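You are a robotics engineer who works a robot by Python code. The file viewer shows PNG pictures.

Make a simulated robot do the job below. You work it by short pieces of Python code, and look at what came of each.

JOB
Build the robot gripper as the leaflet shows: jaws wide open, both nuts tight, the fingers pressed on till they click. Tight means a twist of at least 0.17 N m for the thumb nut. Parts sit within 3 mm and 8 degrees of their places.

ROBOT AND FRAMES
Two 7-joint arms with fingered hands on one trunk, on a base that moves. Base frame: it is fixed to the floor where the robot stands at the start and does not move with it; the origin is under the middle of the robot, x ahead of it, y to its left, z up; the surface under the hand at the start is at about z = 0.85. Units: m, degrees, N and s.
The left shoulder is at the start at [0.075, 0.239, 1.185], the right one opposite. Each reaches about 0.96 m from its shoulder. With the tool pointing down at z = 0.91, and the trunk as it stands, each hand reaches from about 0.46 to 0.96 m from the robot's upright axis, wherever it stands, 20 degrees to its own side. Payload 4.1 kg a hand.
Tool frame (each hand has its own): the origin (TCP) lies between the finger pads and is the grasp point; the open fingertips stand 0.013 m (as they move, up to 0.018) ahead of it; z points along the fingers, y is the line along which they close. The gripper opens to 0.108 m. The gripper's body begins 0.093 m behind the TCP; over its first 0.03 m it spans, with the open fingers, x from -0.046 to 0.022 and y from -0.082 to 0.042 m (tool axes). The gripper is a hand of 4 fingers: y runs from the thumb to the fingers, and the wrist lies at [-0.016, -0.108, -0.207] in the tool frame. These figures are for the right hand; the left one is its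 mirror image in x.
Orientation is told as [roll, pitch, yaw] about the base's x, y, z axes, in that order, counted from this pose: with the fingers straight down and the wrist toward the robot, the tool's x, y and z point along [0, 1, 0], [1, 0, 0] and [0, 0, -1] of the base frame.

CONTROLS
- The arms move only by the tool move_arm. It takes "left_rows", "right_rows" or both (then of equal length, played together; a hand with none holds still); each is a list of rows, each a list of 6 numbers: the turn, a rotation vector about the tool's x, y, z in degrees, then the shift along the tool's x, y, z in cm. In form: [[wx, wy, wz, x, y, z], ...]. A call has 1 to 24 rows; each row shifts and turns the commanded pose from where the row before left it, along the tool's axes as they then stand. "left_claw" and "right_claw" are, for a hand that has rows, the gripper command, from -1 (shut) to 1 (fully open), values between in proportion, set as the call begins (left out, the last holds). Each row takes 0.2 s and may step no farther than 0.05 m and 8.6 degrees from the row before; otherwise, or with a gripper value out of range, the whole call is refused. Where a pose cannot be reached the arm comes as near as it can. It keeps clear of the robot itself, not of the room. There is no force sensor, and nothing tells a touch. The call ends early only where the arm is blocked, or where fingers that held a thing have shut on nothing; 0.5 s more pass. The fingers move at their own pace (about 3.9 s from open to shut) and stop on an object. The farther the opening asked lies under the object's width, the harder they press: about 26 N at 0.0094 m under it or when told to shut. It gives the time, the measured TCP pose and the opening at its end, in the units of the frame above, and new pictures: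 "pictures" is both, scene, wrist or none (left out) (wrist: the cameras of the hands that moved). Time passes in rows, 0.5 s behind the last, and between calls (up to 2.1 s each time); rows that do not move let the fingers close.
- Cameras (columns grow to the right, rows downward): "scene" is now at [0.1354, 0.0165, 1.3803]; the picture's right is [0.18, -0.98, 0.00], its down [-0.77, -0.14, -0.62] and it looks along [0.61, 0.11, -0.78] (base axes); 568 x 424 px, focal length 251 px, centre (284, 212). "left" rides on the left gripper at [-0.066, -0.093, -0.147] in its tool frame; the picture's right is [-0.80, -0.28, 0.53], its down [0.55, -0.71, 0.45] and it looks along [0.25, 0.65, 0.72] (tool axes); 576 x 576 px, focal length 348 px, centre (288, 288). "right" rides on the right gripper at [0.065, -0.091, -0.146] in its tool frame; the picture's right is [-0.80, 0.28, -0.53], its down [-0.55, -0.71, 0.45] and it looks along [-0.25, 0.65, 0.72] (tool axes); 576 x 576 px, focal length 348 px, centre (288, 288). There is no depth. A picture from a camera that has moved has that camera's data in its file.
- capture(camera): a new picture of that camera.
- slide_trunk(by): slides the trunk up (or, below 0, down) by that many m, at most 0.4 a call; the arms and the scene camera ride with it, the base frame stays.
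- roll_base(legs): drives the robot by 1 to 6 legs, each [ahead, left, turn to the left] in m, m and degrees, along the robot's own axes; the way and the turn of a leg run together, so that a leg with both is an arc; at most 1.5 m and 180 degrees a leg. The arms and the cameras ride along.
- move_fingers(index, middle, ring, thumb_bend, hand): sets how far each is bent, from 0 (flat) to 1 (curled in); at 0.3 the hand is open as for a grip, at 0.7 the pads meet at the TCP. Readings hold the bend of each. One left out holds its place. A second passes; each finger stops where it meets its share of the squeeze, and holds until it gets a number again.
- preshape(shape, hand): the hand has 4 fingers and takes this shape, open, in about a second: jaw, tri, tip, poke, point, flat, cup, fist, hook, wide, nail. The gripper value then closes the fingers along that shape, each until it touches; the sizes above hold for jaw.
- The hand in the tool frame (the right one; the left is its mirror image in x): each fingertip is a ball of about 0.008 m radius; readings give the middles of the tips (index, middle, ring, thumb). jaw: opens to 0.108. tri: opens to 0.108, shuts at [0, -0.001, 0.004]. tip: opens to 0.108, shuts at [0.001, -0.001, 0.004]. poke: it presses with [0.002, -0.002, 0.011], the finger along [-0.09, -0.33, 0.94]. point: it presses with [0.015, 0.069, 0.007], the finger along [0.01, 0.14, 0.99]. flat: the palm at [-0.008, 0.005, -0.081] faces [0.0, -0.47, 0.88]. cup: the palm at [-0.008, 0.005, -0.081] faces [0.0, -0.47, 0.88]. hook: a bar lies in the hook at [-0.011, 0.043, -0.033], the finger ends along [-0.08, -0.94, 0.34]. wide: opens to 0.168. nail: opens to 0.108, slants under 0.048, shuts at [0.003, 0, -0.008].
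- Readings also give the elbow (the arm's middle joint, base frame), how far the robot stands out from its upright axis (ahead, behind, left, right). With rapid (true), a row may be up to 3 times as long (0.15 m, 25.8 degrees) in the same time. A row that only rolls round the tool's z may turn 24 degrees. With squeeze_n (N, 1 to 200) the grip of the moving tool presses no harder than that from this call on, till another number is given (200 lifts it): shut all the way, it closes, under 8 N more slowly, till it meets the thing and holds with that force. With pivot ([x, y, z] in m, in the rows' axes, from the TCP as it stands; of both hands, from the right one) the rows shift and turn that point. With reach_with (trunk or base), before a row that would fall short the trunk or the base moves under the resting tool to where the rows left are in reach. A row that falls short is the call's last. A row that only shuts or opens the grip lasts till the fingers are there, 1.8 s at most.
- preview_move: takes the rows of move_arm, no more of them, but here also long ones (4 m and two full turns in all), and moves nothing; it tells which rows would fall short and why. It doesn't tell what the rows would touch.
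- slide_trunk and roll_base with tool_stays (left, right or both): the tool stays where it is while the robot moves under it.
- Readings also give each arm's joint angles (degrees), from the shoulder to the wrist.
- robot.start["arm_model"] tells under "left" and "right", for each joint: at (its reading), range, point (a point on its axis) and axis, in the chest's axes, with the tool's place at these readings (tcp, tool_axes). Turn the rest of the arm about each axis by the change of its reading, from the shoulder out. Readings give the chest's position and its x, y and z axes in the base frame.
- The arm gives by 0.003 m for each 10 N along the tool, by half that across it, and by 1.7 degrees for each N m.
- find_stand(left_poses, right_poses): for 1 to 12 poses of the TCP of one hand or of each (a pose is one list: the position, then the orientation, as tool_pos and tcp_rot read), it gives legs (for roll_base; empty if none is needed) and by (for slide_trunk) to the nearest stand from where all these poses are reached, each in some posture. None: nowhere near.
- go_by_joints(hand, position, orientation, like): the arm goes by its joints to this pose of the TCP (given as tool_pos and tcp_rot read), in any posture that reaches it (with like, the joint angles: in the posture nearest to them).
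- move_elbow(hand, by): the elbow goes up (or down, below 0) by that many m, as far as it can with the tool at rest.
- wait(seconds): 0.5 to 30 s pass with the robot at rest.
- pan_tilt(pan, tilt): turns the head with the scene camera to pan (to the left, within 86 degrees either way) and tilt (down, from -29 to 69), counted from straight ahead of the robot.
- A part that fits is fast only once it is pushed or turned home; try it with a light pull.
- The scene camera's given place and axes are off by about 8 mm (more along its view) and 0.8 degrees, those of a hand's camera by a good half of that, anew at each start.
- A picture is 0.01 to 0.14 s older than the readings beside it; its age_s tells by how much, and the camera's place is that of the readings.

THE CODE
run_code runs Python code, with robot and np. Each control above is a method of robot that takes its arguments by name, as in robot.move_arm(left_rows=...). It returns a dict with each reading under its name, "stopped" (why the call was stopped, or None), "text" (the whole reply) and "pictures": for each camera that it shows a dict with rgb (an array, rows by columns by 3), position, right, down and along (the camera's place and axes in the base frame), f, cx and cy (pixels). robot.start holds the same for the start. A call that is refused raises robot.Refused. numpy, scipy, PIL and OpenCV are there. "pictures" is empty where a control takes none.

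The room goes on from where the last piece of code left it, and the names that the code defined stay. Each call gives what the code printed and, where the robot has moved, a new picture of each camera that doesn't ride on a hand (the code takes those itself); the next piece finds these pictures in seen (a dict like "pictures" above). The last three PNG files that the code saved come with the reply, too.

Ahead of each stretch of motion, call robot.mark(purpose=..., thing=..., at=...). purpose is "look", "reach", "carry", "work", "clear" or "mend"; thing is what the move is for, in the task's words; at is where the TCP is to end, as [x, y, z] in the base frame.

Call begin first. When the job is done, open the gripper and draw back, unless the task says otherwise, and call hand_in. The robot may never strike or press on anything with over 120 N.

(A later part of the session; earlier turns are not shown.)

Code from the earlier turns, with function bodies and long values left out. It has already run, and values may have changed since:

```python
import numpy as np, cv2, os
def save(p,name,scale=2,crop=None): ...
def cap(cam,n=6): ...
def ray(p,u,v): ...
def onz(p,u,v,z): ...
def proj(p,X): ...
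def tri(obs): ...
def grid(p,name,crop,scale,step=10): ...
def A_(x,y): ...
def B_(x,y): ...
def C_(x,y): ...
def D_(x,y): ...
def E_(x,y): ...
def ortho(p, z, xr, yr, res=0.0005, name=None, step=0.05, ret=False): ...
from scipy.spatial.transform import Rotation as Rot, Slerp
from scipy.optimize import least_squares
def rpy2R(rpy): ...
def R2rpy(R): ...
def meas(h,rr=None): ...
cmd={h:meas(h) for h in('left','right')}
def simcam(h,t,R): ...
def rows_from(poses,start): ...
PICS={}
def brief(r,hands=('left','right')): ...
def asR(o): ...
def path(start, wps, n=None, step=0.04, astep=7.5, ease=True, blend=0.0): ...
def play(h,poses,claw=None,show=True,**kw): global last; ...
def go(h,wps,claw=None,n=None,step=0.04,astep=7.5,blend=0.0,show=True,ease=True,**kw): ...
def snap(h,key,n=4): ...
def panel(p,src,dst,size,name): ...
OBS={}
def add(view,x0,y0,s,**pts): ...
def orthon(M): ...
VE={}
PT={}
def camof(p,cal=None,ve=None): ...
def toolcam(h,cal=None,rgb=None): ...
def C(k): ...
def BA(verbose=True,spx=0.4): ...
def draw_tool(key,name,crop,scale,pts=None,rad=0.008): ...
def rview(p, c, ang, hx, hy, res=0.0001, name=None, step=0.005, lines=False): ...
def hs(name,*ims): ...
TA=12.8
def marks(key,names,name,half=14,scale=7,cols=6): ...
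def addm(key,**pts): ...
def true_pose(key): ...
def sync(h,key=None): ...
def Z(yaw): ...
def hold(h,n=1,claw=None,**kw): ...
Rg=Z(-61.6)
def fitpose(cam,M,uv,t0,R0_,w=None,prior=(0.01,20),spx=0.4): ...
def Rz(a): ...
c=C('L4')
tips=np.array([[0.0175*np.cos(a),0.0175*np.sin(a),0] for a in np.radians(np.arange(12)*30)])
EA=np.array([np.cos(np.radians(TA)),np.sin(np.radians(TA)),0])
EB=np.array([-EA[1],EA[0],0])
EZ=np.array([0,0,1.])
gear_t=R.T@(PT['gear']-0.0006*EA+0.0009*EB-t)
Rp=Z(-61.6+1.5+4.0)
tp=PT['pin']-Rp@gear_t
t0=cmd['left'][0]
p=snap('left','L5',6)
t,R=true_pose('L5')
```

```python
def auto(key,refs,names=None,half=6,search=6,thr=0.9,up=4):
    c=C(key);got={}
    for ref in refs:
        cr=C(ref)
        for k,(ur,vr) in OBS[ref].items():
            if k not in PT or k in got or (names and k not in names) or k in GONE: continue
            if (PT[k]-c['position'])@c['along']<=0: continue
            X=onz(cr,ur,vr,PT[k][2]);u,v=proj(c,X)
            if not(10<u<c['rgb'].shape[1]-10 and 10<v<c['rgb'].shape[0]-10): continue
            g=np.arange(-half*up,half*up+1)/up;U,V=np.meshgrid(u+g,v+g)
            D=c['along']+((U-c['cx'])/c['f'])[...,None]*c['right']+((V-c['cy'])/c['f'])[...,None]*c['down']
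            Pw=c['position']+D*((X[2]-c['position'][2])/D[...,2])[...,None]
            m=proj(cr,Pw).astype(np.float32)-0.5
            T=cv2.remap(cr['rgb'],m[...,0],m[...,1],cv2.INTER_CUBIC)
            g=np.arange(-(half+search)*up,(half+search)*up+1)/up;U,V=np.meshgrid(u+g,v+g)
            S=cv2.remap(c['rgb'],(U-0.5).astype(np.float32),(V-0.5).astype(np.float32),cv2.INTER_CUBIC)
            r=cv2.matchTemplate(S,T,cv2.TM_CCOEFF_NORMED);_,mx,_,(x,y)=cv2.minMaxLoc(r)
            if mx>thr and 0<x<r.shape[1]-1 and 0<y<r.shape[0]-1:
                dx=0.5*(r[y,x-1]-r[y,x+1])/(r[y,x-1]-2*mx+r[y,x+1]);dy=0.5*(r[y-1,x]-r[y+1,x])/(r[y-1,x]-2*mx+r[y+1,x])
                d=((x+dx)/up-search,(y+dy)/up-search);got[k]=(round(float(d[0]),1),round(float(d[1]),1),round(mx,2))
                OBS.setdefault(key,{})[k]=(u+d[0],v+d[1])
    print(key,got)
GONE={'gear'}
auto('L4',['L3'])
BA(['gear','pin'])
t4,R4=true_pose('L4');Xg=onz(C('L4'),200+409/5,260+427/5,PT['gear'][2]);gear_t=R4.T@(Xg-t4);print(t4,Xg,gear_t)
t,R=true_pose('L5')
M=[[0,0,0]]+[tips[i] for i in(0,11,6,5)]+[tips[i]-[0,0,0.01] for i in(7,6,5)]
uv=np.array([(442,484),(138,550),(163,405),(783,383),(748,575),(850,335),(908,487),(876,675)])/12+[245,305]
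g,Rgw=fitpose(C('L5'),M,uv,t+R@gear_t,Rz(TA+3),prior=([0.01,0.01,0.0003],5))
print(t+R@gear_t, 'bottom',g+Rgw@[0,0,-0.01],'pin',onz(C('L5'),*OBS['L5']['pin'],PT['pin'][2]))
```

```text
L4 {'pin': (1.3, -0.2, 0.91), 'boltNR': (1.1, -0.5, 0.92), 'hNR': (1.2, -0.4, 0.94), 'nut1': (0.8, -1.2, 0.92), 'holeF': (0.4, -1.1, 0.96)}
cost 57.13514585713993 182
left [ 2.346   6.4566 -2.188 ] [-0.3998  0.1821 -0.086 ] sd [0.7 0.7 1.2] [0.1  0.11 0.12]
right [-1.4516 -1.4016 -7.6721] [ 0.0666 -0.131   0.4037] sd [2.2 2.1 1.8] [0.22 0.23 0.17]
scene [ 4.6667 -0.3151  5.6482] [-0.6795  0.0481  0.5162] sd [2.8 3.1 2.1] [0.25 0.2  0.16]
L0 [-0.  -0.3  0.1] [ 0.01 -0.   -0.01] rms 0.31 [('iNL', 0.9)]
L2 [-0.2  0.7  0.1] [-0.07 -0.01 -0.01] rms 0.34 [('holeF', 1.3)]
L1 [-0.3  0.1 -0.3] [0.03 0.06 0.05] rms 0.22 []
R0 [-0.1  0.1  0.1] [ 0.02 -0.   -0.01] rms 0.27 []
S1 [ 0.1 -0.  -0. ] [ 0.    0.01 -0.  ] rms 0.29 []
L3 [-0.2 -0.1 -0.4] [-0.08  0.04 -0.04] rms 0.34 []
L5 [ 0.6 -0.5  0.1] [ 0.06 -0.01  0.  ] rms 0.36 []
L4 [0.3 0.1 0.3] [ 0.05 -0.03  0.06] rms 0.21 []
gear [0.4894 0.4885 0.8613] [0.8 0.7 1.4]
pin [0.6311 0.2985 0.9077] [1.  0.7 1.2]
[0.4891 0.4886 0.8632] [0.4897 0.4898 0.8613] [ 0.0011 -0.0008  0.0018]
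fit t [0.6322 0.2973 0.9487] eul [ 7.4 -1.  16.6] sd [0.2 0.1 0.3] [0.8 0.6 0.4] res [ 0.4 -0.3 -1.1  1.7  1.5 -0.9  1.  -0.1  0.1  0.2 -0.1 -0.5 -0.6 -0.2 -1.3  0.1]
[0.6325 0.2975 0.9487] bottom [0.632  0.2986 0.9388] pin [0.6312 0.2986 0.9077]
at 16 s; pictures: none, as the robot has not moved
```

```python
def heightat(c,u,v,xy):
    o,d=ray(c,u,v);s=((np.array(xy[:2])-o[:2])@d[:2])/(d[:2]@d[:2]);return o+s*d
print('pin base',heightat(C('L5'),245+1003/12,305+840/12,PT['pin']))
sync('left','L5')
Rp=Z(-55.6);tp=PT['pin']-Rp@gear_t;tp[2]=0.9077+0.012+0.004
go('left',[(tp,Rp)],step=0.014)
p=snap('left','L6',4);auto('L6',['L5']);BA(['pin'])
t,R=true_pose('L6');print(t,R2rpy(R),'gear-pin',(t+R@gear_t-PT['pin'])*1000)
grid(p,'a.png',(180,200,480,500),3)
```

```text
pin base [0.6314 0.2992 0.8937]
sync left [ 0.5 -1.  -1.5] [ -0.     0.47 -56.54]
t=17.5 stopped=None
 left pos [0.6303, 0.2981, 0.9238] rot [-0.3, 0.0, -55.5] gap 0.0261 q [37.9, 62.7, -29.4, 109.4, 83.0, -67.7, -13.0] err(mm) [-0.4  0.9  0.1]
   tips [[-0.0098, 0.0192, 0.0037], [0.0099, 0.0174, 0.0044], [0.0267, -0.0046, -0.0712], [0.0018, -0.0213, 0.0033]] elbow [0.2777, 0.5499, 1.0712]
 chest [0.0048, 0.0013, 1.1824]
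L6 {'studN': (-1.3, 0.3, 0.97), 'boltNL': (-0.8, 0.1, 0.93), 'boltNR': (-1.4, 0.2, 0.98), 'boltFL': (-0.5, -0.2, 0.97), 'hFL': (-0.5, -0.3, 0.98), 'hNR': (-1.2, 0.4, 0.98), 'hNL': (-1.1, -0.6, 0.98), 'iFL': (-0.7, -0.0, 0.99), 'iNR': (-1.2, 0.7, 0.99), 'iNL': (-0.9, -0.3, 0.94), 'nut1': (-1.6, 0.5, 0.98), 'nut2': (-1.3, 0.3, 0.98), 'knob': (-1.3, 0.2, 0.96), 'holeN': (-1.2, 0.4, 0.96), 'holeF': (-1.3, 0.1, 0.98), 'padR': (-1.2, 0.3, 0.99), 'ring': (-1.0, 0.3, 0.94)}
cost 65.61863368518112 216
left [ 2.3955  6.3126 -1.9695] [-0.4307  0.1847 -0.1067] sd [0.6 0.7 1.2] [0.1  0.11 0.11]
right [-1.3588 -1.6437 -7.5608] [ 0.0803 -0.1073  0.3561] sd [2.2 2.  1.7] [0.21 0.22 0.16]
scene [ 4.8601 -0.4583  5.643 ] [-0.6885  0.0332  0.4885] sd [2.7 3.1 2. ] [0.25 0.2  0.15]
L0 [-0.  -0.4  0.1] [ 0.   -0.01 -0.  ] rms 0.33 [('iNL', 1.1)]
L2 [-0.2  0.8  0. ] [-0.08 -0.02  0.  ] rms 0.39 [('holeF', 1.5)]
L1 [-0.3  0.1 -0.3] [0.03 0.04 0.06] rms 0.22 []
R0 [-0.1  0.1  0.2] [ 0.02 -0.   -0.01] rms 0.25 []
S1 [ 0.1 -0.  -0. ] [ 0.    0.01 -0.  ] rms 0.29 []
L3 [-0.2 -0.2 -0.4] [-0.08  0.03 -0.03] rms 0.40 [('holeN', 0.9)]
L5 [ 0.7 -0.5 -0. ] [ 0.04 -0.02  0.02] rms 0.26 []
L4 [0.3 0.1 0.2] [ 0.03 -0.04  0.06] rms 0.22 []
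L6 [-0.3 -0.1  0.2] [ 0.06  0.06 -0.08] rms 0.29 []
pin [0.6314 0.2984 0.9075] [0.9 0.7 1.2]
[0.6311 0.2978 0.9242] [ -0.2091  -0.0913 -55.5017] gear-pin [ 0.1544  0.7315 14.8523]
at 17 s; pictures: scene, a.png
```

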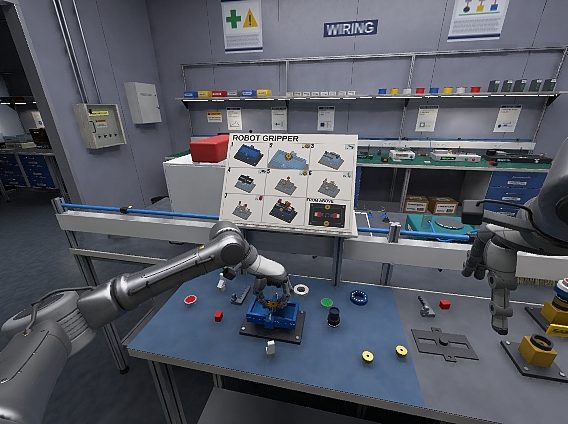

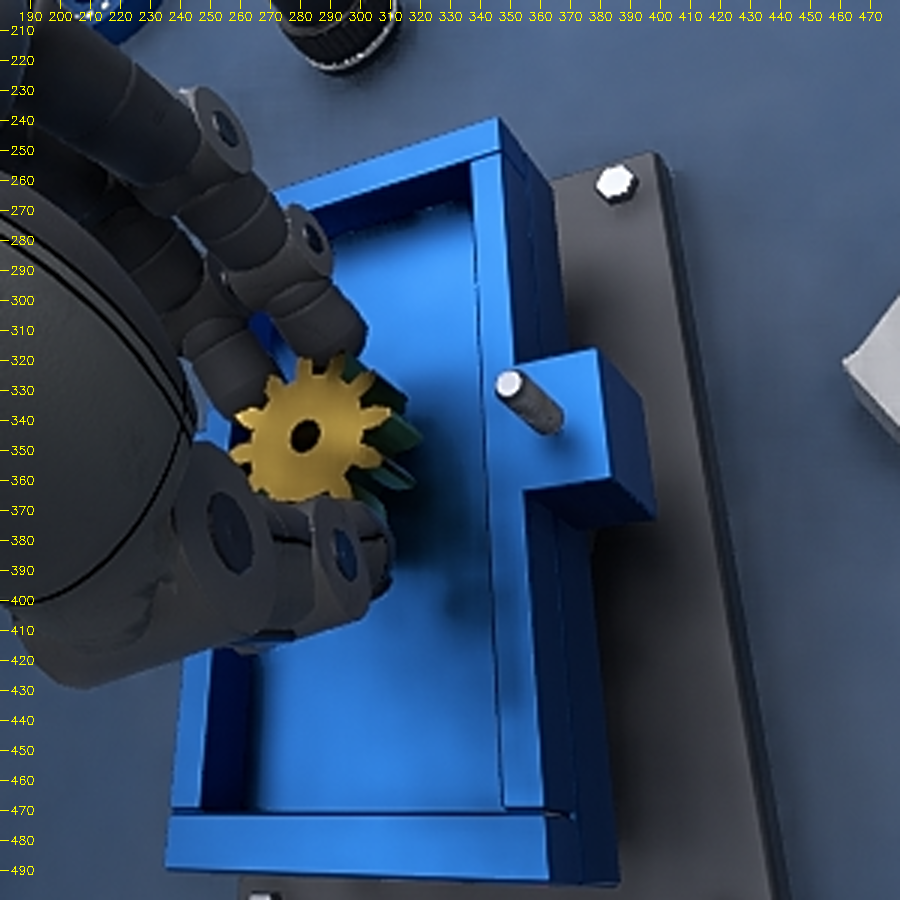

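```python
sync('left','L6')
t,R=cmd['left'];t1=t+[-0.0001,-0.0008,-0.003]
go('left',[(t1,R),(t1+[0,0,-0.005],R)],step=0.003,ease=False)
p=snap('left','L7',4);auto('L7',['L6']);BA(['pin'])
t,R=true_pose('L7');print(t,R2rpy(R),'gear-pin',(t+R@gear_t-PT['pin'])*1000)
grid(p,'a.png',(245,305,335,385),12)
```

```text
sync left [0.4 0.7 0.5] [ -0.21  -0.09 -55.5 ]
t=18.6 stopped=None
 left pos [0.6307, 0.2976, 0.9176] rot [-0.3, 0.0, -55.5] gap 0.0261 q [37.4, 62.3, -29.7, 109.2, 82.5, -67.2, -13.2] err(mm) [-0.3  0.6  1.4]
   tips [[-0.0098, 0.0192, 0.0037], [0.0099, 0.0174, 0.0044], [0.0267, -0.0046, -0.0712], [0.0018, -0.0213, 0.0033]] elbow [0.2758, 0.5501, 1.0674]
 chest [0.0047, 0.0013, 1.1824]
L7 {'studN': (-0.6, -1.7, 0.97), 'boltNL': (-0.5, -1.8, 0.94), 'boltNR': (-0.4, -0.9, 0.97), 'boltFL': (-0.3, -1.2, 0.98), 'hFL': (-0.1, -1.5, 0.98), 'hNR': (-0.5, -1.1, 0.98), 'hNL': (-0.7, -2.0, 0.99), 'iFL': (-0.3, -1.6, 0.99), 'iNR': (-0.3, -1.0, 0.99), 'iNL': (-0.6, -1.8, 0.96), 'nut1': (-0.4, -0.2, 0.98), 'nut2': (-0.3, -0.2, 0.99), 'knob': (-0.3, 0.0, 0.99), 'holeN': (-0.6, 0.1, 0.98), 'holeF': (-0.4, -0.1, 0.98), 'padR': (-0.1, 0.0, 0.99), 'ring': (-0.3, 0.0, 0.98)}
cost 71.12198427117048 250
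left [ 2.4252  6.3589 -2.044 ] [-0.413   0.1893 -0.1124] sd [0.6 0.7 1.2] [0.1  0.1  0.11]
right [-1.22   -1.5858 -7.7643] [ 0.0811 -0.0855  0.3481] sd [2.2 2.  1.7] [0.21 0.22 0.16]
scene [ 4.8409 -0.4953  5.3878] [-0.6863  0.0432  0.4734] sd [2.7 3.1 2. ] [0.25 0.2  0.15]
L0 [-0.  -0.4  0.1] [ 0.   -0.01  0.  ] rms 0.33 [('iNL', 1.1)]
L2 [-0.2  0.7  0. ] [-0.08 -0.03  0.01] rms 0.41 [('holeN', 1.0), ('holeF', 1.6)]
L1 [-0.2  0.1 -0.3] [0.03 0.04 0.06] rms 0.23 []
R0 [-0.1  0.1  0.2] [ 0.02 -0.01 -0.01] rms 0.26 []
S1 [ 0.1 -0.  -0. ] [ 0.    0.01 -0.  ] rms 0.29 []
L3 [-0.2 -0.2 -0.4] [-0.08  0.03 -0.02] rms 0.45 [('holeN', 1.1)]
L5 [ 0.8 -0.6  0. ] [ 0.05 -0.02  0.03] rms 0.23 []
L4 [0.3 0.1 0.2] [ 0.03 -0.04  0.06] rms 0.26 []
L6 [-0.2 -0.3  0.2] [ 0.07  0.06 -0.08] rms 0.21 []
L7 [-0.2  0.5 -0.1] [-0.    0.   -0.04] rms 0.25 []
pin [0.6315 0.2982 0.9075] [0.9 0.7 1.2]
[0.6309 0.297  0.9168] [ -0.2697  -0.0389 -55.492 ] gear-pin [-0.0632  0.0739  7.4335]
at 19 s; pictures: scene, a.png
```

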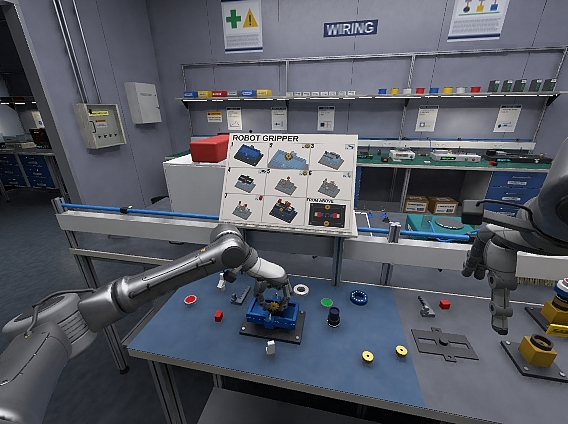

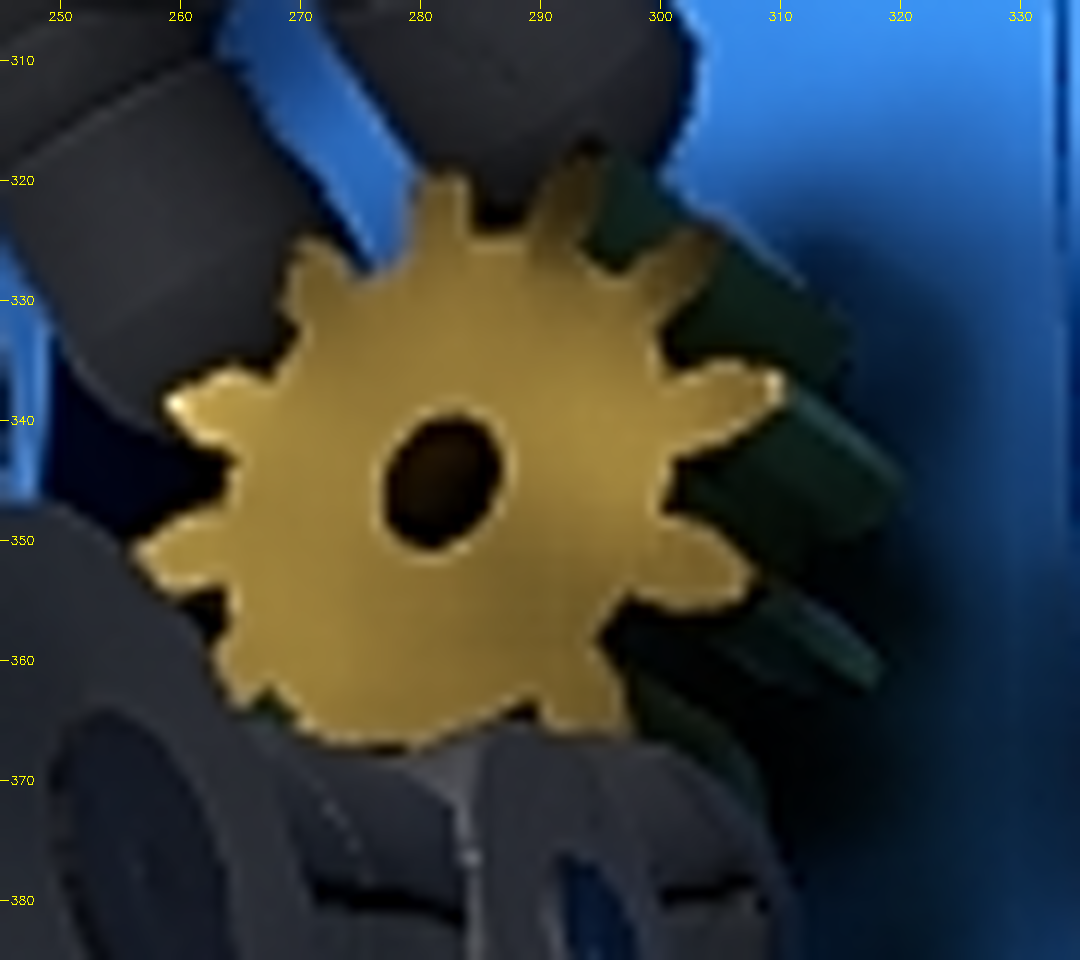

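```python
t,R=cmd['left']
go('left',[(t+[0,0,-0.009],R)],step=0.003,ease=False)
p=snap('left','L8',4);auto('L8',['L7'])
def loc(key,refs=None,show=True,spx=0.4):
    # pose of this view from the known points only
    if refs: auto(key,refs)
    ks=[k for k in OBS.get(key,{}) if k in PT];X=np.array([PT[k] for k in ks]);uv=np.array([OBS[key][k] for k in ks])
    if ks:
        def f(x):
            e=((proj(camof(PICS[key],None,x),X)-uv)/spx).ravel()
            return np.r_[np.sign(e)*np.sqrt(2*(np.sqrt(1+e*e)-1)),x/np.r_[[0.0005]*3,[np.radians(0.08)]*3]]
        s=least_squares(f,np.zeros(6),x_scale=0.001);VE[key]=s.x
        e=np.linalg.norm(proj(C(key),X)-uv,axis=1)
        bad=[k for k,x in zip(ks,e) if x>2.0]
        if bad:
            for k in bad: del OBS[key][k]
            print('dropped',bad);return loc(key,None,show)
    else: e=np.zeros(1)
    t,R=true_pose(key)
    if show: print(key,'pose',t,R2rpy(R).round(2),'minus cmd',((t-PICS[key]['cmd'][0])*1000).round(1),'n',len(ks),'max',e.max().round(1))
    return t,R
t,R=loc('L8');print('gear-pin',(t+R@gear_t-PT['pin'])*1000)
grid(p,'a.png',(225,285,355,405),8)
```

```text
t=19.9 stopped=None
 left pos [0.63, 0.2977, 0.9105] rot [-0.2, -0.1, -55.5] gap 0.0262 q [36.8, 62.0, -29.9, 109.0, 81.9, -66.6, -13.6] err(mm) [-1.   0.7  3.3]
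   tips [[-0.0098, 0.0192, 0.0037], [0.0099, 0.0174, 0.0044], [0.0267, -0.0046, -0.0712], [0.0018, -0.0213, 0.0033]] elbow [0.2755, 0.5497, 1.0643]
 chest [0.0043, 0.001, 1.1825]
L8 {'studN': (1.2, -2.5, 0.96), 'boltNL': (1.0, -3.4, 0.91), 'boltNR': (0.8, -1.9, 0.98), 'boltFL': (1.4, -3.2, 0.97), 'hFL': (1.9, -3.4, 0.98), 'hNR': (1.0, -1.8, 1.0), 'hNL': (1.4, -4.1, 0.98), 'iFL': (1.7, -3.3, 0.99), 'iNR': (1.1, -1.9, 0.99), 'iNL': (1.5, -3.9, 0.94), 'nut1': (0.6, -1.5, 0.98), 'nut2': (0.5, -1.3, 0.98), 'knob': (0.5, -1.2, 0.97), 'holeN': (0.4, -1.3, 0.97), 'holeF': (0.5, -1.3, 0.99), 'padR': (0.5, -1.2, 0.99), 'ring': (0.8, -1.2, 0.98)}
L8 pose [0.6307 0.297  0.9103] [ -0.16  -0.19 -55.48] minus cmd [-0.3 -0.   3.1] n 17 max 0.7
gear-pin [-0.2618  0.0605  0.9211]
at 20 s; pictures: scene, a.png
```

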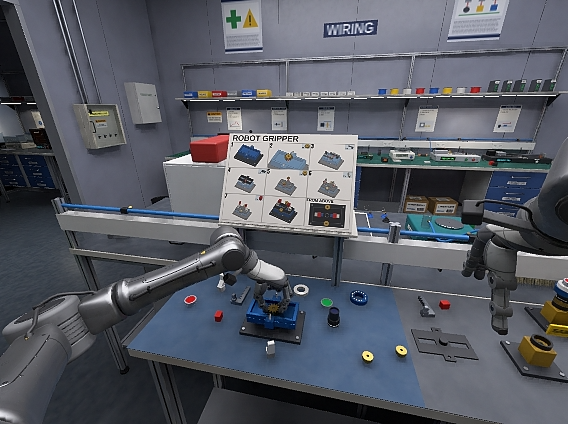

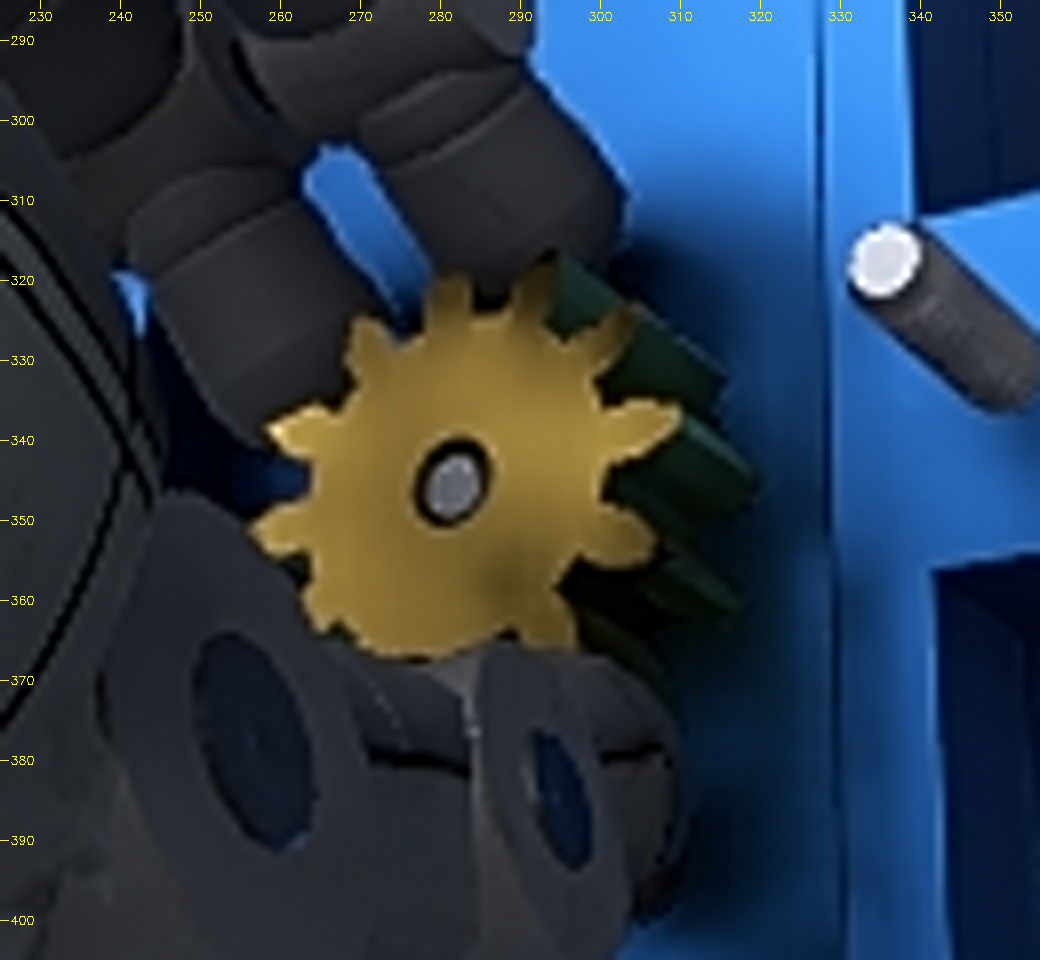

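```python
grid(PICS['L2'],'a.png',(268,338,318,388),18,5)
grid(PICS['L0'],'b.png',(355,305,405,345),18,5)
```

```text
at 20 s; pictures: a.png, b.png
```

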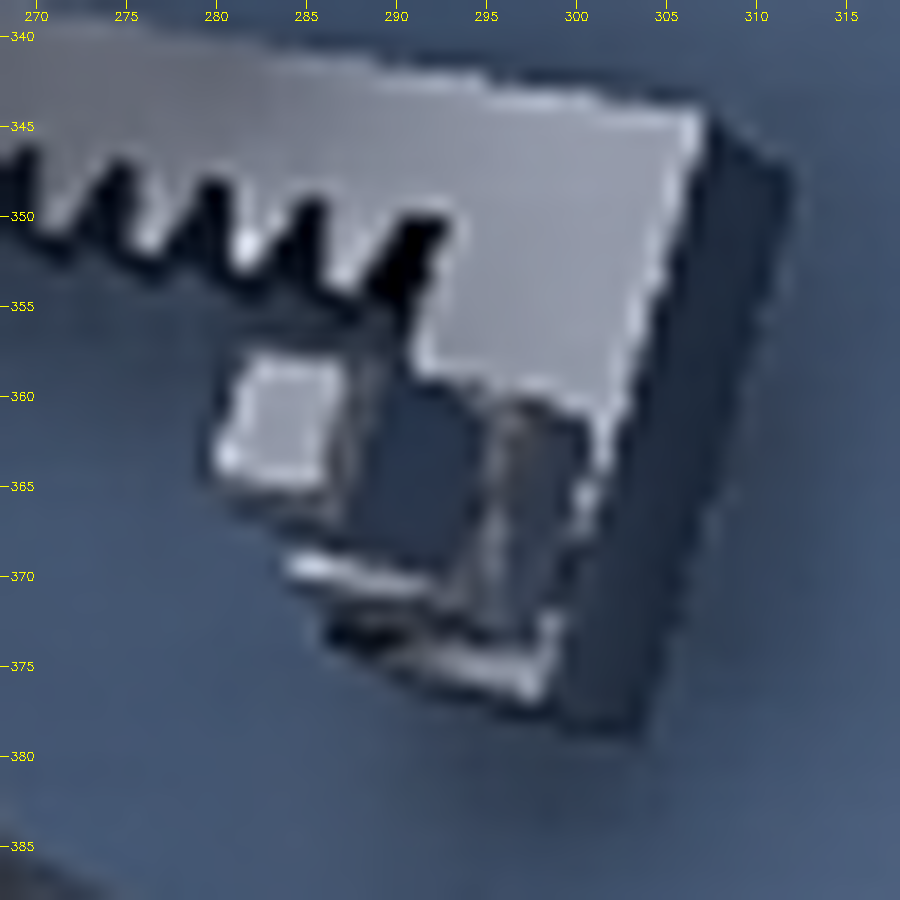

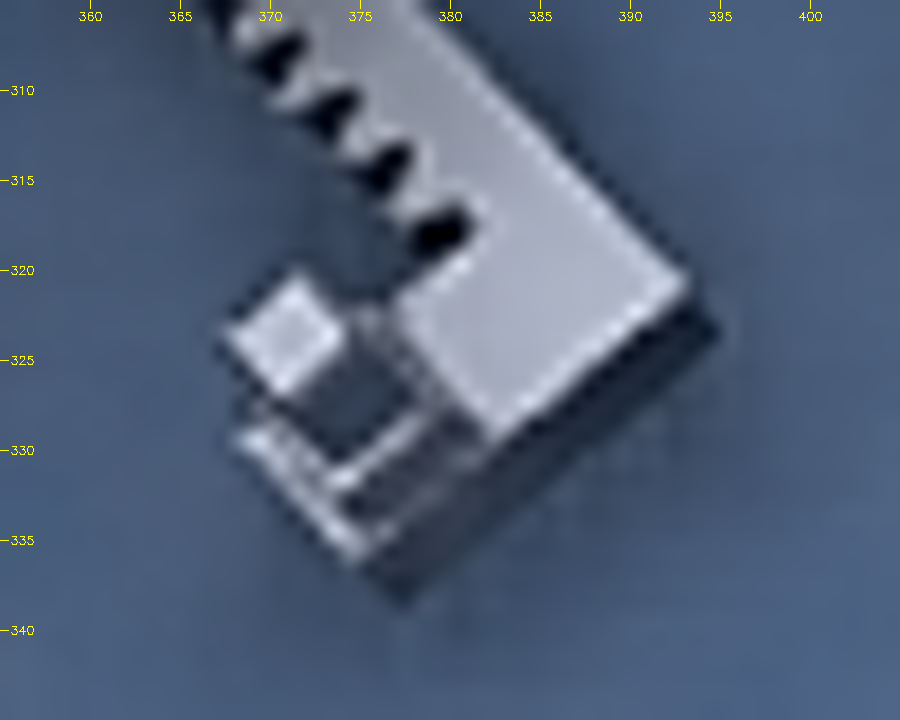

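```python
X,e=tri([(C('L2'),268+281/18,338+421/18),(C('L0'),355+287/18,305+336/18)]);print('post top',X,e)
PT['postL']=X
add('L2',268,338,18,postL=(281,421));add('L0',355,305,18,postL=(287,336))
t,R=cmd['left']
robot.mark(purpose='clear',thing='gear',at=[float(t[0]),float(t[1])+0.02,0.965])
play('left',[(t+[0,0,0.003],R)]*2,claw=-0.32)
go('left',[(t+[0,0,0.03],R),(t+[0,0.02,0.058],Z(-50))],step=0.02,blend=0.5)
p=snap('left','L9',4);loc('L9',['L5'])
robot.mark(purpose='reach',thing='left rack, by its post',at=[float(X[0]),float(X[1]),0.878])
last=robot.preshape(shape='tip',hand='left')
go('left',[((X[0]-0.004,X[1]-0.02,0.955),Z(2)),((X[0],X[1],0.92),Z(10.8))],claw=-0.35,blend=0.8)
p=snap('left','L10',6);loc('L10',['L0','L2'])
save(p,'a.png',2)
hs('b.png',rview(C('L9'),PT['pin'],TA,0.045,0.075))
marks('L10',list(PT),'c.png')
```

```text
post top [0.6559 0.4522 0.8826] [array([-0.1,  0.1]), array([0.1, 0. ])]
t=20.8 stopped=None
 left pos [0.63, 0.298, 0.9106] rot [-0.3, 0.0, -55.5] gap 0.0323 q [36.9, 62.0, -29.9, 109.0, 82.0, -66.7, -13.6] err(mm) [-1.   1.   0.4]
   tips [[-0.0106, 0.0224, 0.0036], [0.0095, 0.021, 0.0043], [0.0267, -0.0046, -0.0712], [0.0014, -0.0259, 0.0033]] elbow [0.2755, 0.5497, 1.0643]
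 chest [0.0045, 0.0012, 1.1824]
t=22.1 stopped=None
 left pos [0.6289, 0.3175, 0.9655] rot [-0.1, -0.3, -49.8] gap 0.0385 q [38.6, 66.4, -26.5, 111.4, 83.6, -69.0, -6.7] err(mm) [-2.1  0.5  0.3]
   tips [[-0.0093, 0.0256, 0.0047], [0.0108, 0.0254, 0.0041], [0.0271, -0.0077, -0.0601], [0.0018, -0.0278, 0.0032]] elbow [0.2682, 0.5618, 1.0925]
 chest [0.0044, 0.0014, 1.1824]
L9 {'studN': (-2.0, 0.5, 0.97), 'boltNL': (-0.7, 1.7, 0.96), 'boltNR': (-1.7, 0.0, 0.98), 'boltFL': (-1.4, 1.9, 0.96), 'hFL': (-2.1, 2.1, 0.98), 'hNR': (-2.1, -0.0, 0.98), 'hNL': (-1.6, 1.9, 0.98), 'iFL': (-2.0, 1.8, 0.99), 'iNR': (-1.9, 0.1, 0.99), 'iNL': (-1.9, 1.5, 0.94), 'nut1': (-2.2, -0.6, 0.98), 'nut2': (-2.1, -0.5, 0.97), 'knob': (-2.4, -0.1, 0.98), 'holeN': (-2.4, -0.1, 0.97), 'holeF': (-2.3, 0.2, 0.98), 'padR': (-2.1, 0.5, 0.99), 'ring': (-2.0, 0.7, 0.98)}
L9 pose [0.6297 0.3158 0.9636] [ -0.12  -0.12 -50.16] minus cmd [-1.3 -1.2 -1.6] n 17 max 0.6
t=25.5 stopped=None
 left pos [0.6553, 0.4533, 0.9204] rot [-0.1, -0.1, 10.9] gap 0.0367 q [28.4, 66.9, -27.1, 109.2, 44.8, -72.4, 50.5] err(mm) [-0.6  1.1  0.4]
   tips [[-0.0014, 0.0252, 0.0035], [0.0098, -0.0039, -0.051], [0.0265, -0.008, -0.0592], [0.0023, -0.0273, 0.0034]] elbow [0.2281, 0.5722, 1.0657]
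 chest [0.0044, 0.002, 1.1855]
L10 {'hFL': (0.8, 3.5, 0.9), 'padLb': (3.3, 0.9, 0.94), 'rackLc': (1.2, 1.7, 0.92), 'postL': (1.0, 2.9, 0.91)}
dropped ['padLb']
L10 pose [0.6556 0.4536 0.9201] [-0.03 -0.21 11.03] minus cmd [-0.3  1.4  0.1] n 3 max 1.0
at 26 s; pictures: scene, a.png, b.png, c.png
```

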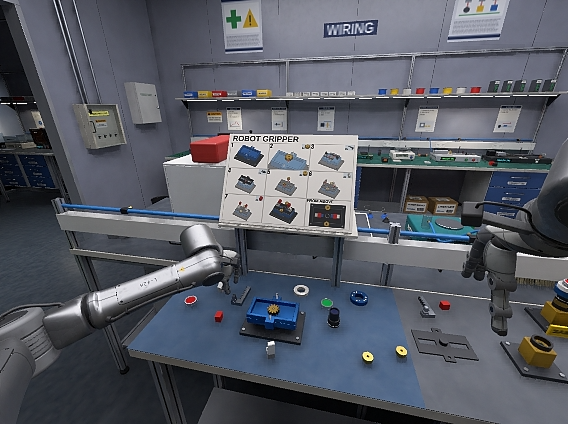

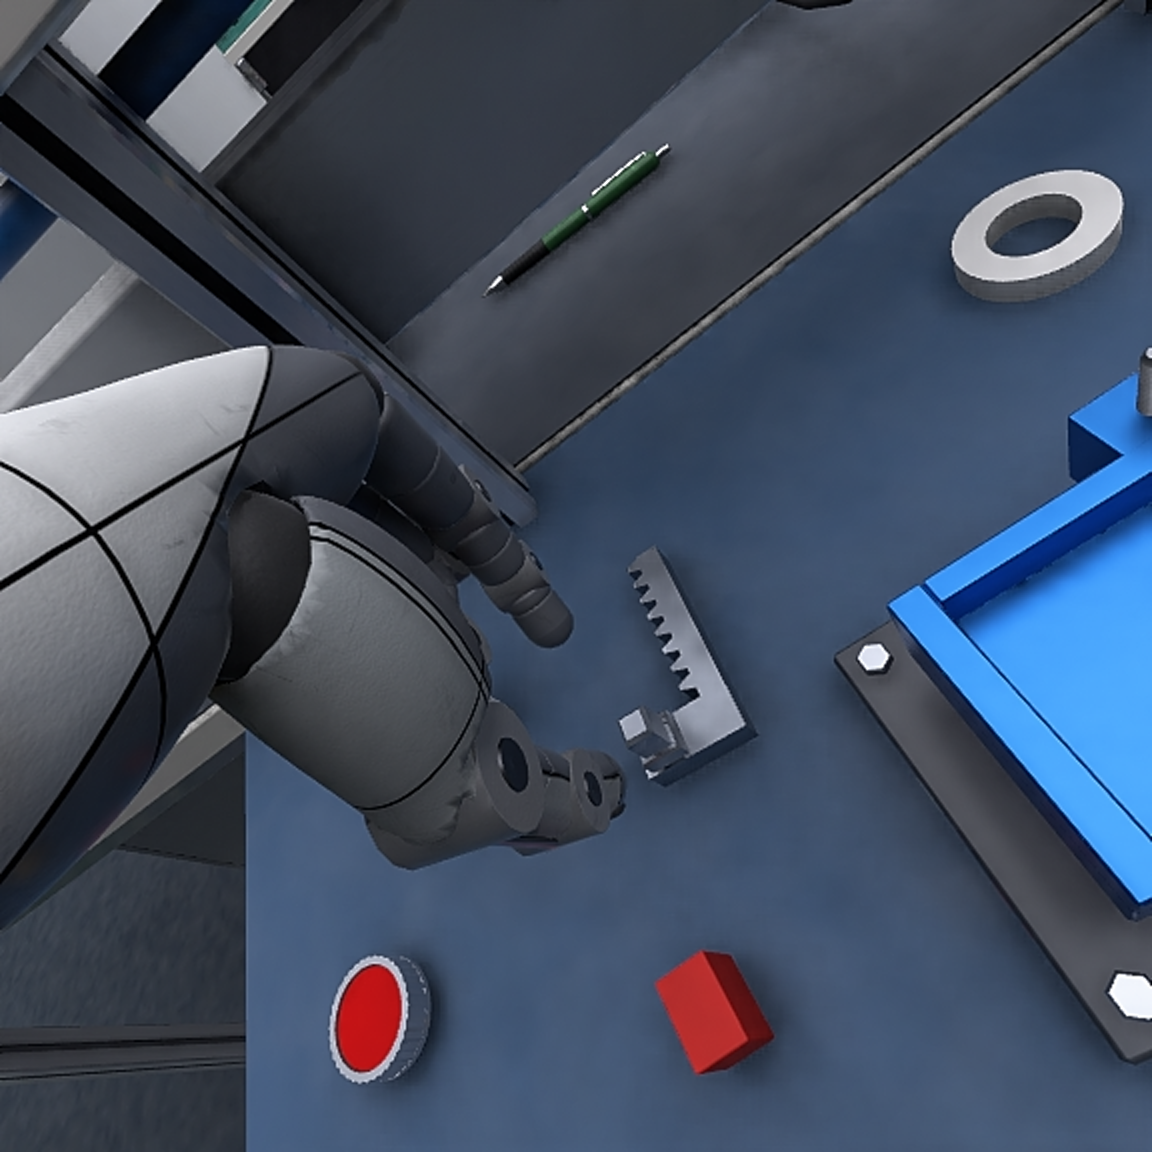

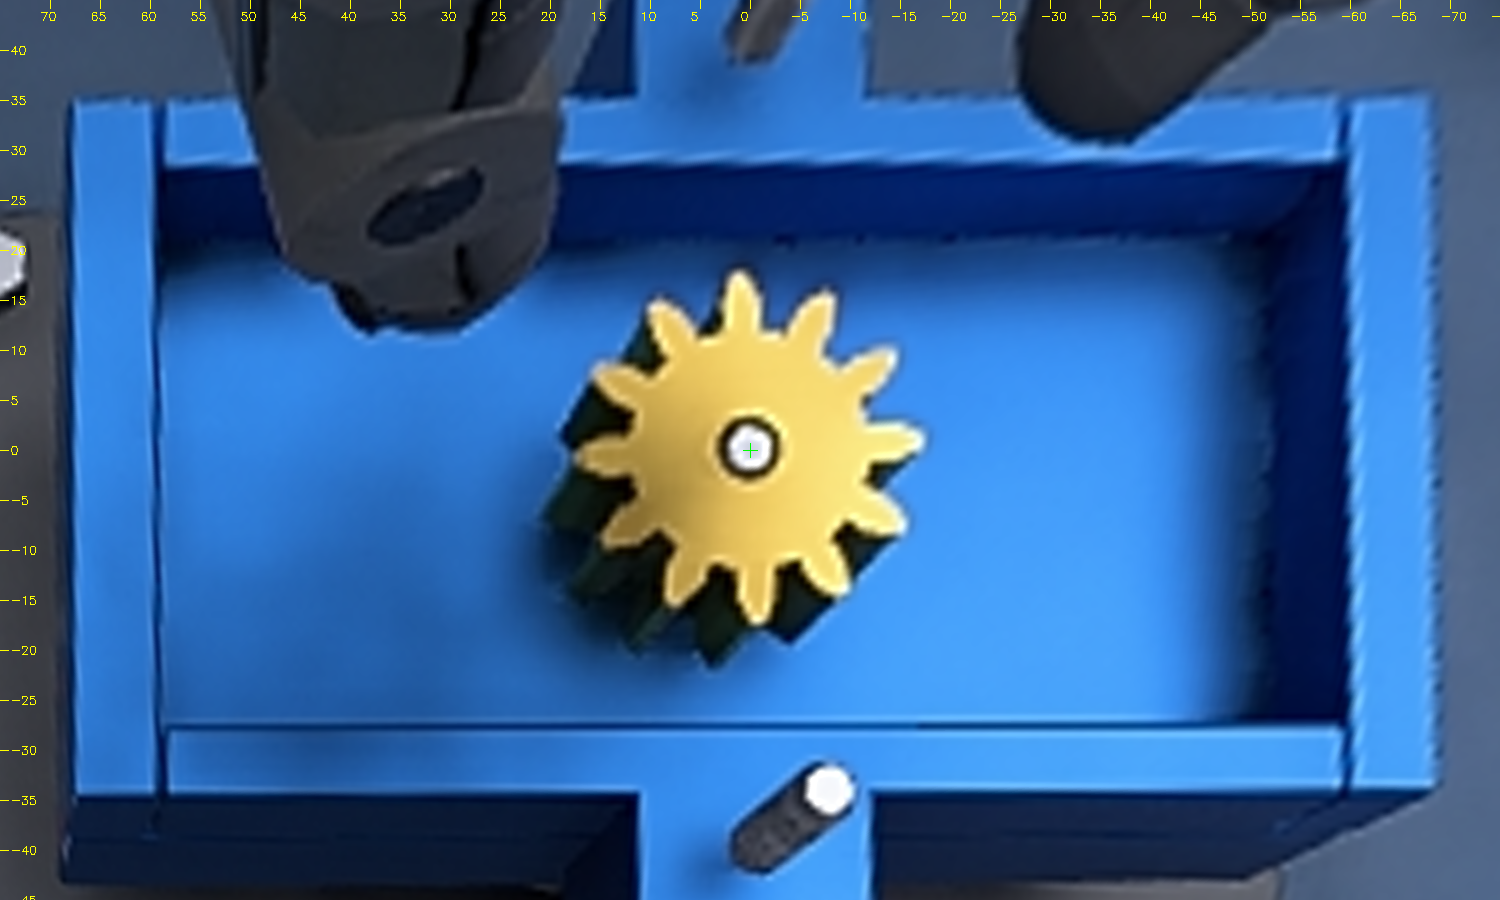

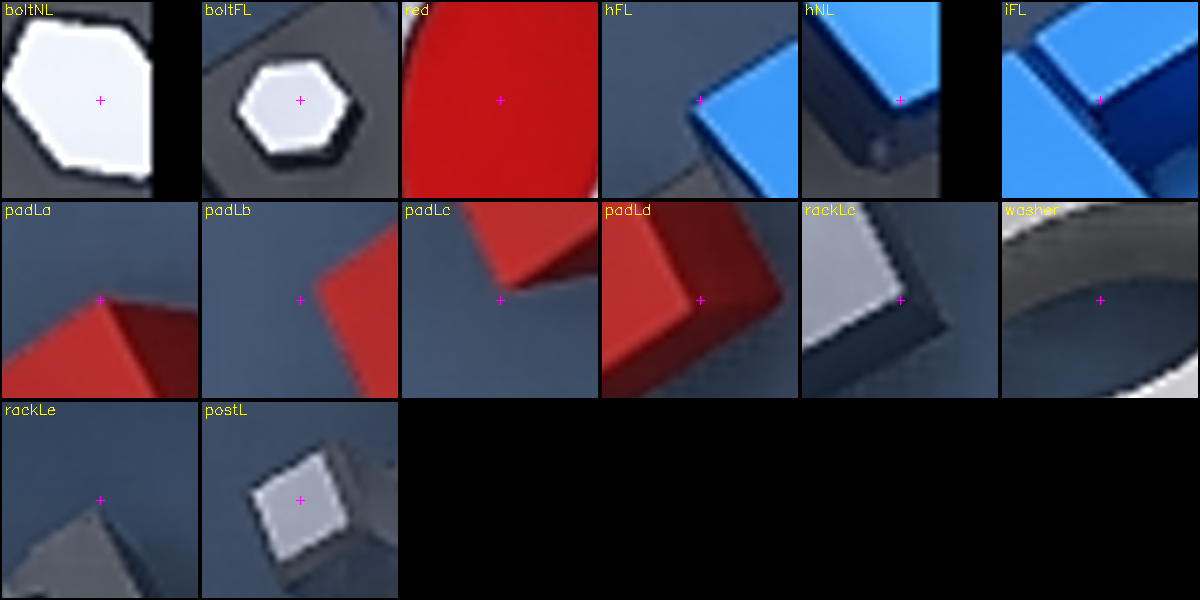

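```python
addm('L10',boltFL=(293,107),hFL=(692,105),hNL=(899,108),iFL=(1095,104),padLa=(102,297),padLb=(314,286),padLc=(503,291),padLd=(693,309),rackLc=(905,293),rackLe=(95,506),postL=(300,507))
add('L10',0,0,2,red=(370.5,1018),washer=(1037,225.5))
BA(['pin','postL','rackLc','rackLe','padLa','padLb','padLc','padLd','studN','studF','hNL','hNR','hFR','hFL'])
P=PT['postL'].copy();P[2]=0.8605
hs('a.png',rview(C('L10'),P+0.03*np.array([np.cos(np.radians(10.8)),np.sin(np.radians(10.8)),0]),10.8,0.05,0.035))
grid(PICS['L10'],'b.png',(295,265,395,405),8,10)
```

```text
cost 102.42224306234182 345
left [ 2.6398  5.9079 -2.2377] [-0.429   0.2152 -0.1448] sd [0.5 0.6 0.8] [0.08 0.08 0.09]
right [-0.6848 -1.4152 -7.9302] [ 0.0904 -0.0733  0.2791] sd [2.1 2.  1.6] [0.21 0.22 0.16]
scene [ 5.1297 -1.2503  4.9727] [-0.7532  0.0273  0.4233] sd [2.7 3.  2. ] [0.24 0.19 0.14]
L0 [-0.2 -0.2  0.2] [-0.    0.02  0.02] rms 0.35 [('iNL', 1.0)]
L2 [-0.2  0.8 -0. ] [-0.1  -0.01  0.03] rms 0.44 [('holeN', 1.2), ('holeF', 1.8)]
L1 [-0.3  0.2 -0.3] [0.04 0.05 0.09] rms 0.24 []
R0 [-0.1  0.1  0.2] [ 0.01 -0.01 -0.01] rms 0.27 []
S1 [ 0.1 -0.  -0. ] [ 0.    0.01 -0.  ] rms 0.31 []
L3 [-0.3 -0.4 -0.6] [-0.14  0.06  0.  ] rms 0.51 [('knob', 0.9), ('holeN', 1.2)]
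L5 [ 0.8 -0.7  0.2] [ 0.03 -0.01  0.06] rms 0.21 []
L4 [0.3 0.1 0.1] [ 0.01 -0.04  0.06] rms 0.26 []
L6 [-0.2 -0.3  0.4] [ 0.05  0.06 -0.05] rms 0.16 []
L7 [-0.3  0.5  0. ] [-0.02  0.01 -0.01] rms 0.18 []
L8 [0.1 1.1 0.4] [ 0.07 -0.02  0.08] rms 0.24 []
L9 [-0.1 -1.  -1.2] [ 0.06  0.04 -0.19] rms 0.26 []
L10 [ 0.5 -0.1  0.6] [ 0.06 -0.07 -0.09] rms 0.32 [('red', 0.9)]
pin [0.6312 0.2978 0.9075] [0.6 0.5 1. ]
studN [0.5921 0.2888 0.9261] [0.6 0.5 1. ]
studF [0.6701 0.3068 0.9257] [0.7 0.5 1.2]
hFL [0.6491 0.3714 0.909 ] [0.7 0.4 1.2]
hFR [0.6797 0.2397 0.9089] [0.7 0.6 1.1]
hNR [0.6126 0.2243 0.9089] [0.6 0.6 1.1]
hNL [0.5823 0.356  0.9086] [0.5 0.4 1.1]
padLa [0.5941 0.4494 0.8705] [0.5 0.5 1.3]
padLb [0.5891 0.4652 0.8694] [0.5 0.5 1.2]
padLc [0.5682 0.4579 0.8694] [0.5 0.5 1.2]
padLd [0.5734 0.4425 0.8695] [0.5 0.5 1.2]
rackLc [0.652  0.4235 0.8618] [0.8 0.5 1.5]
postL [0.6553 0.4517 0.8826] [0.7 0.6 1.4]
rackLe [0.7327 0.4386 0.8604] [1.  0.6 1.5]
at 26 s; pictures: a.png, b.png
```

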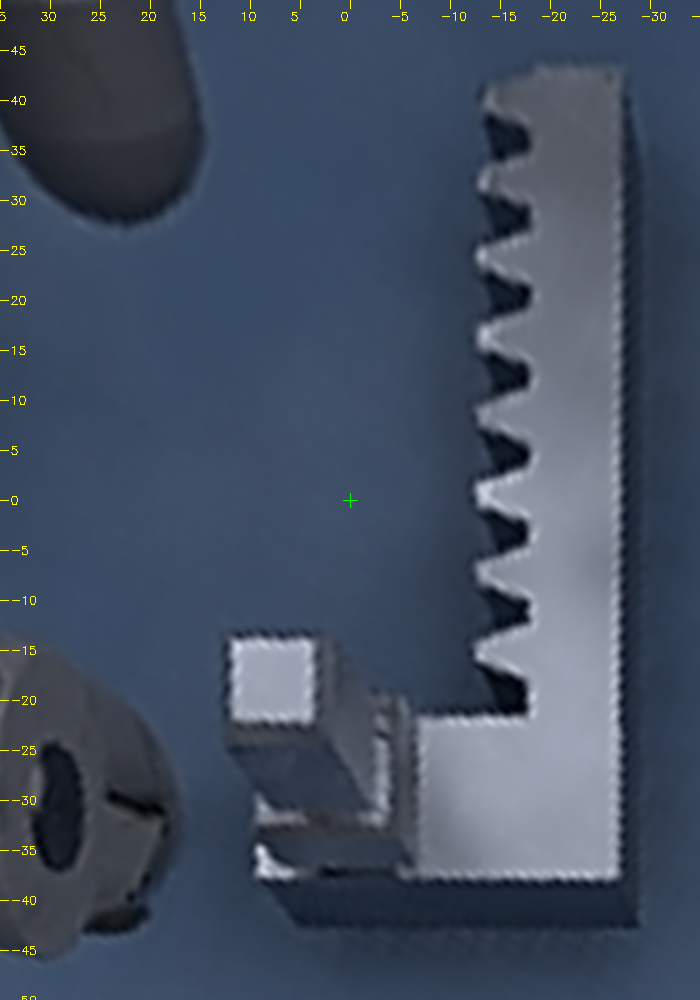

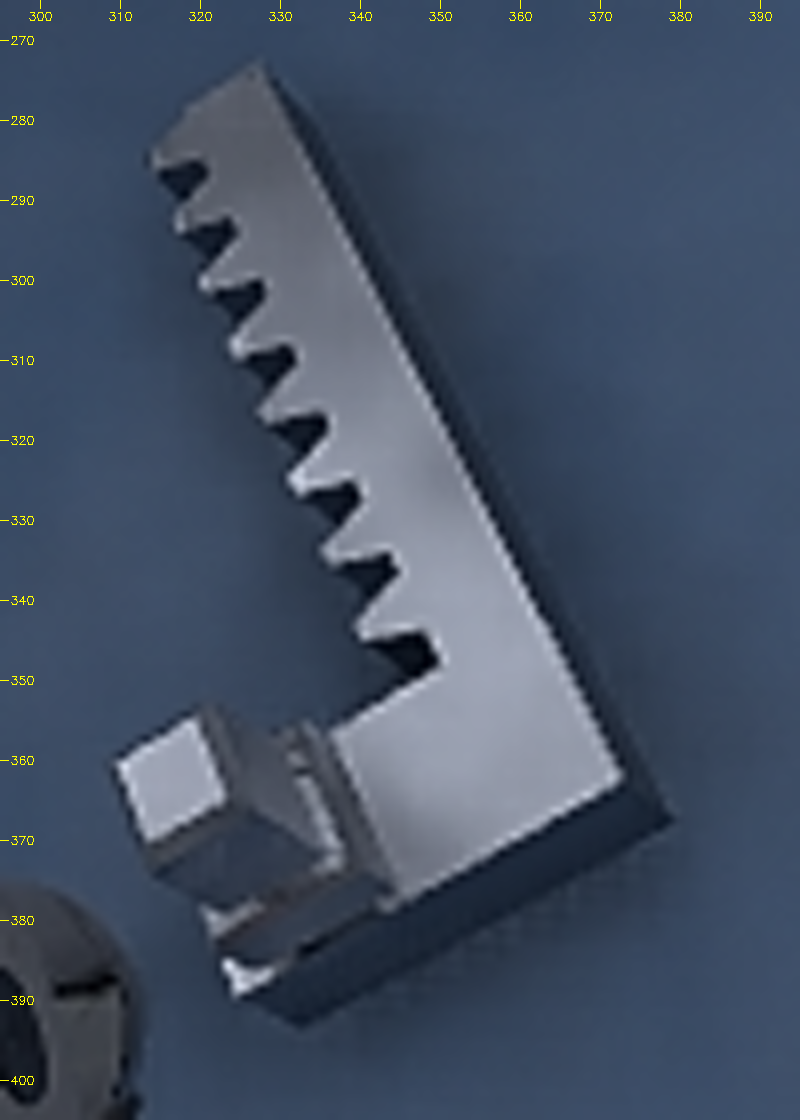

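```python
sync('left','L10')
Rg=Z(10.7);tg=PT['postL']-Rg@np.array([-0.0005,-0.001,0]);tg[2]=0.8785
go('left',[(tg+[0,0,0.015],Rg),(tg,Rg)],step=0.018,claw=-0.6)
hold('left',1,claw=-1,squeeze_n=20)
p=snap('left','L11',4);GONE|={'postL','rackLc','rackLe'};loc('L11',['L10'])
draw_tool('L11','a.png',(240,230,380,400),6)
```

```text
sync left [-0.6  1.1  0.2] [-0.01 -0.19 10.97]
t=26.8 stopped=None
 left pos [0.6551, 0.4527, 0.879] rot [-0.2, -0.1, 10.9] gap 0.0221 q [25.9, 64.1, -28.6, 106.9, 40.8, -68.9, 50.4] err(mm) [-1.1  0.3  0.5]
   tips [[-0.001, 0.014, 0.0028], [0.0095, -0.0046, -0.0514], [0.0277, -0.0081, -0.0608], [0.0004, -0.017, 0.0019]] elbow [0.224, 0.5645, 1.0429]
 chest [0.0043, 0.002, 1.1855]
t=28.3 stopped=None
 left pos [0.6549, 0.4528, 0.879] rot [-0.2, -0.1, 11.0] gap 0.0031 q [25.8, 64.2, -28.6, 106.9, 40.7, -68.9, 50.5] err(mm) [-1.3  0.4  0.5]
   tips [[-0.0018, 0.0095, 0.005], [0.0088, -0.0037, -0.0572], [0.027, -0.0083, -0.0654], [-0.0019, -0.0109, 0.0035]] elbow [0.2234, 0.5647, 1.0405]
 chest [0.0043, 0.0021, 1.1855]
L11 {'hFL': (1.5, 3.6, 0.98), 'iFL': (1.5, 3.5, 0.98), 'padLa': (1.7, 2.6, 0.99), 'padLb': (1.2, 2.4, 0.99), 'padLc': (1.1, 2.5, 0.99), 'padLd': (1.2, 2.7, 0.99), 'washer': (1.1, 5.0, 0.94)}
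dropped ['washer']
L11 pose [0.6558 0.4526 0.8783] [-0.25 -0.16 11.  ] minus cmd [-0.4  0.2 -0.2] n 6 max 0.5
at 28 s; pictures: scene, a.png
```

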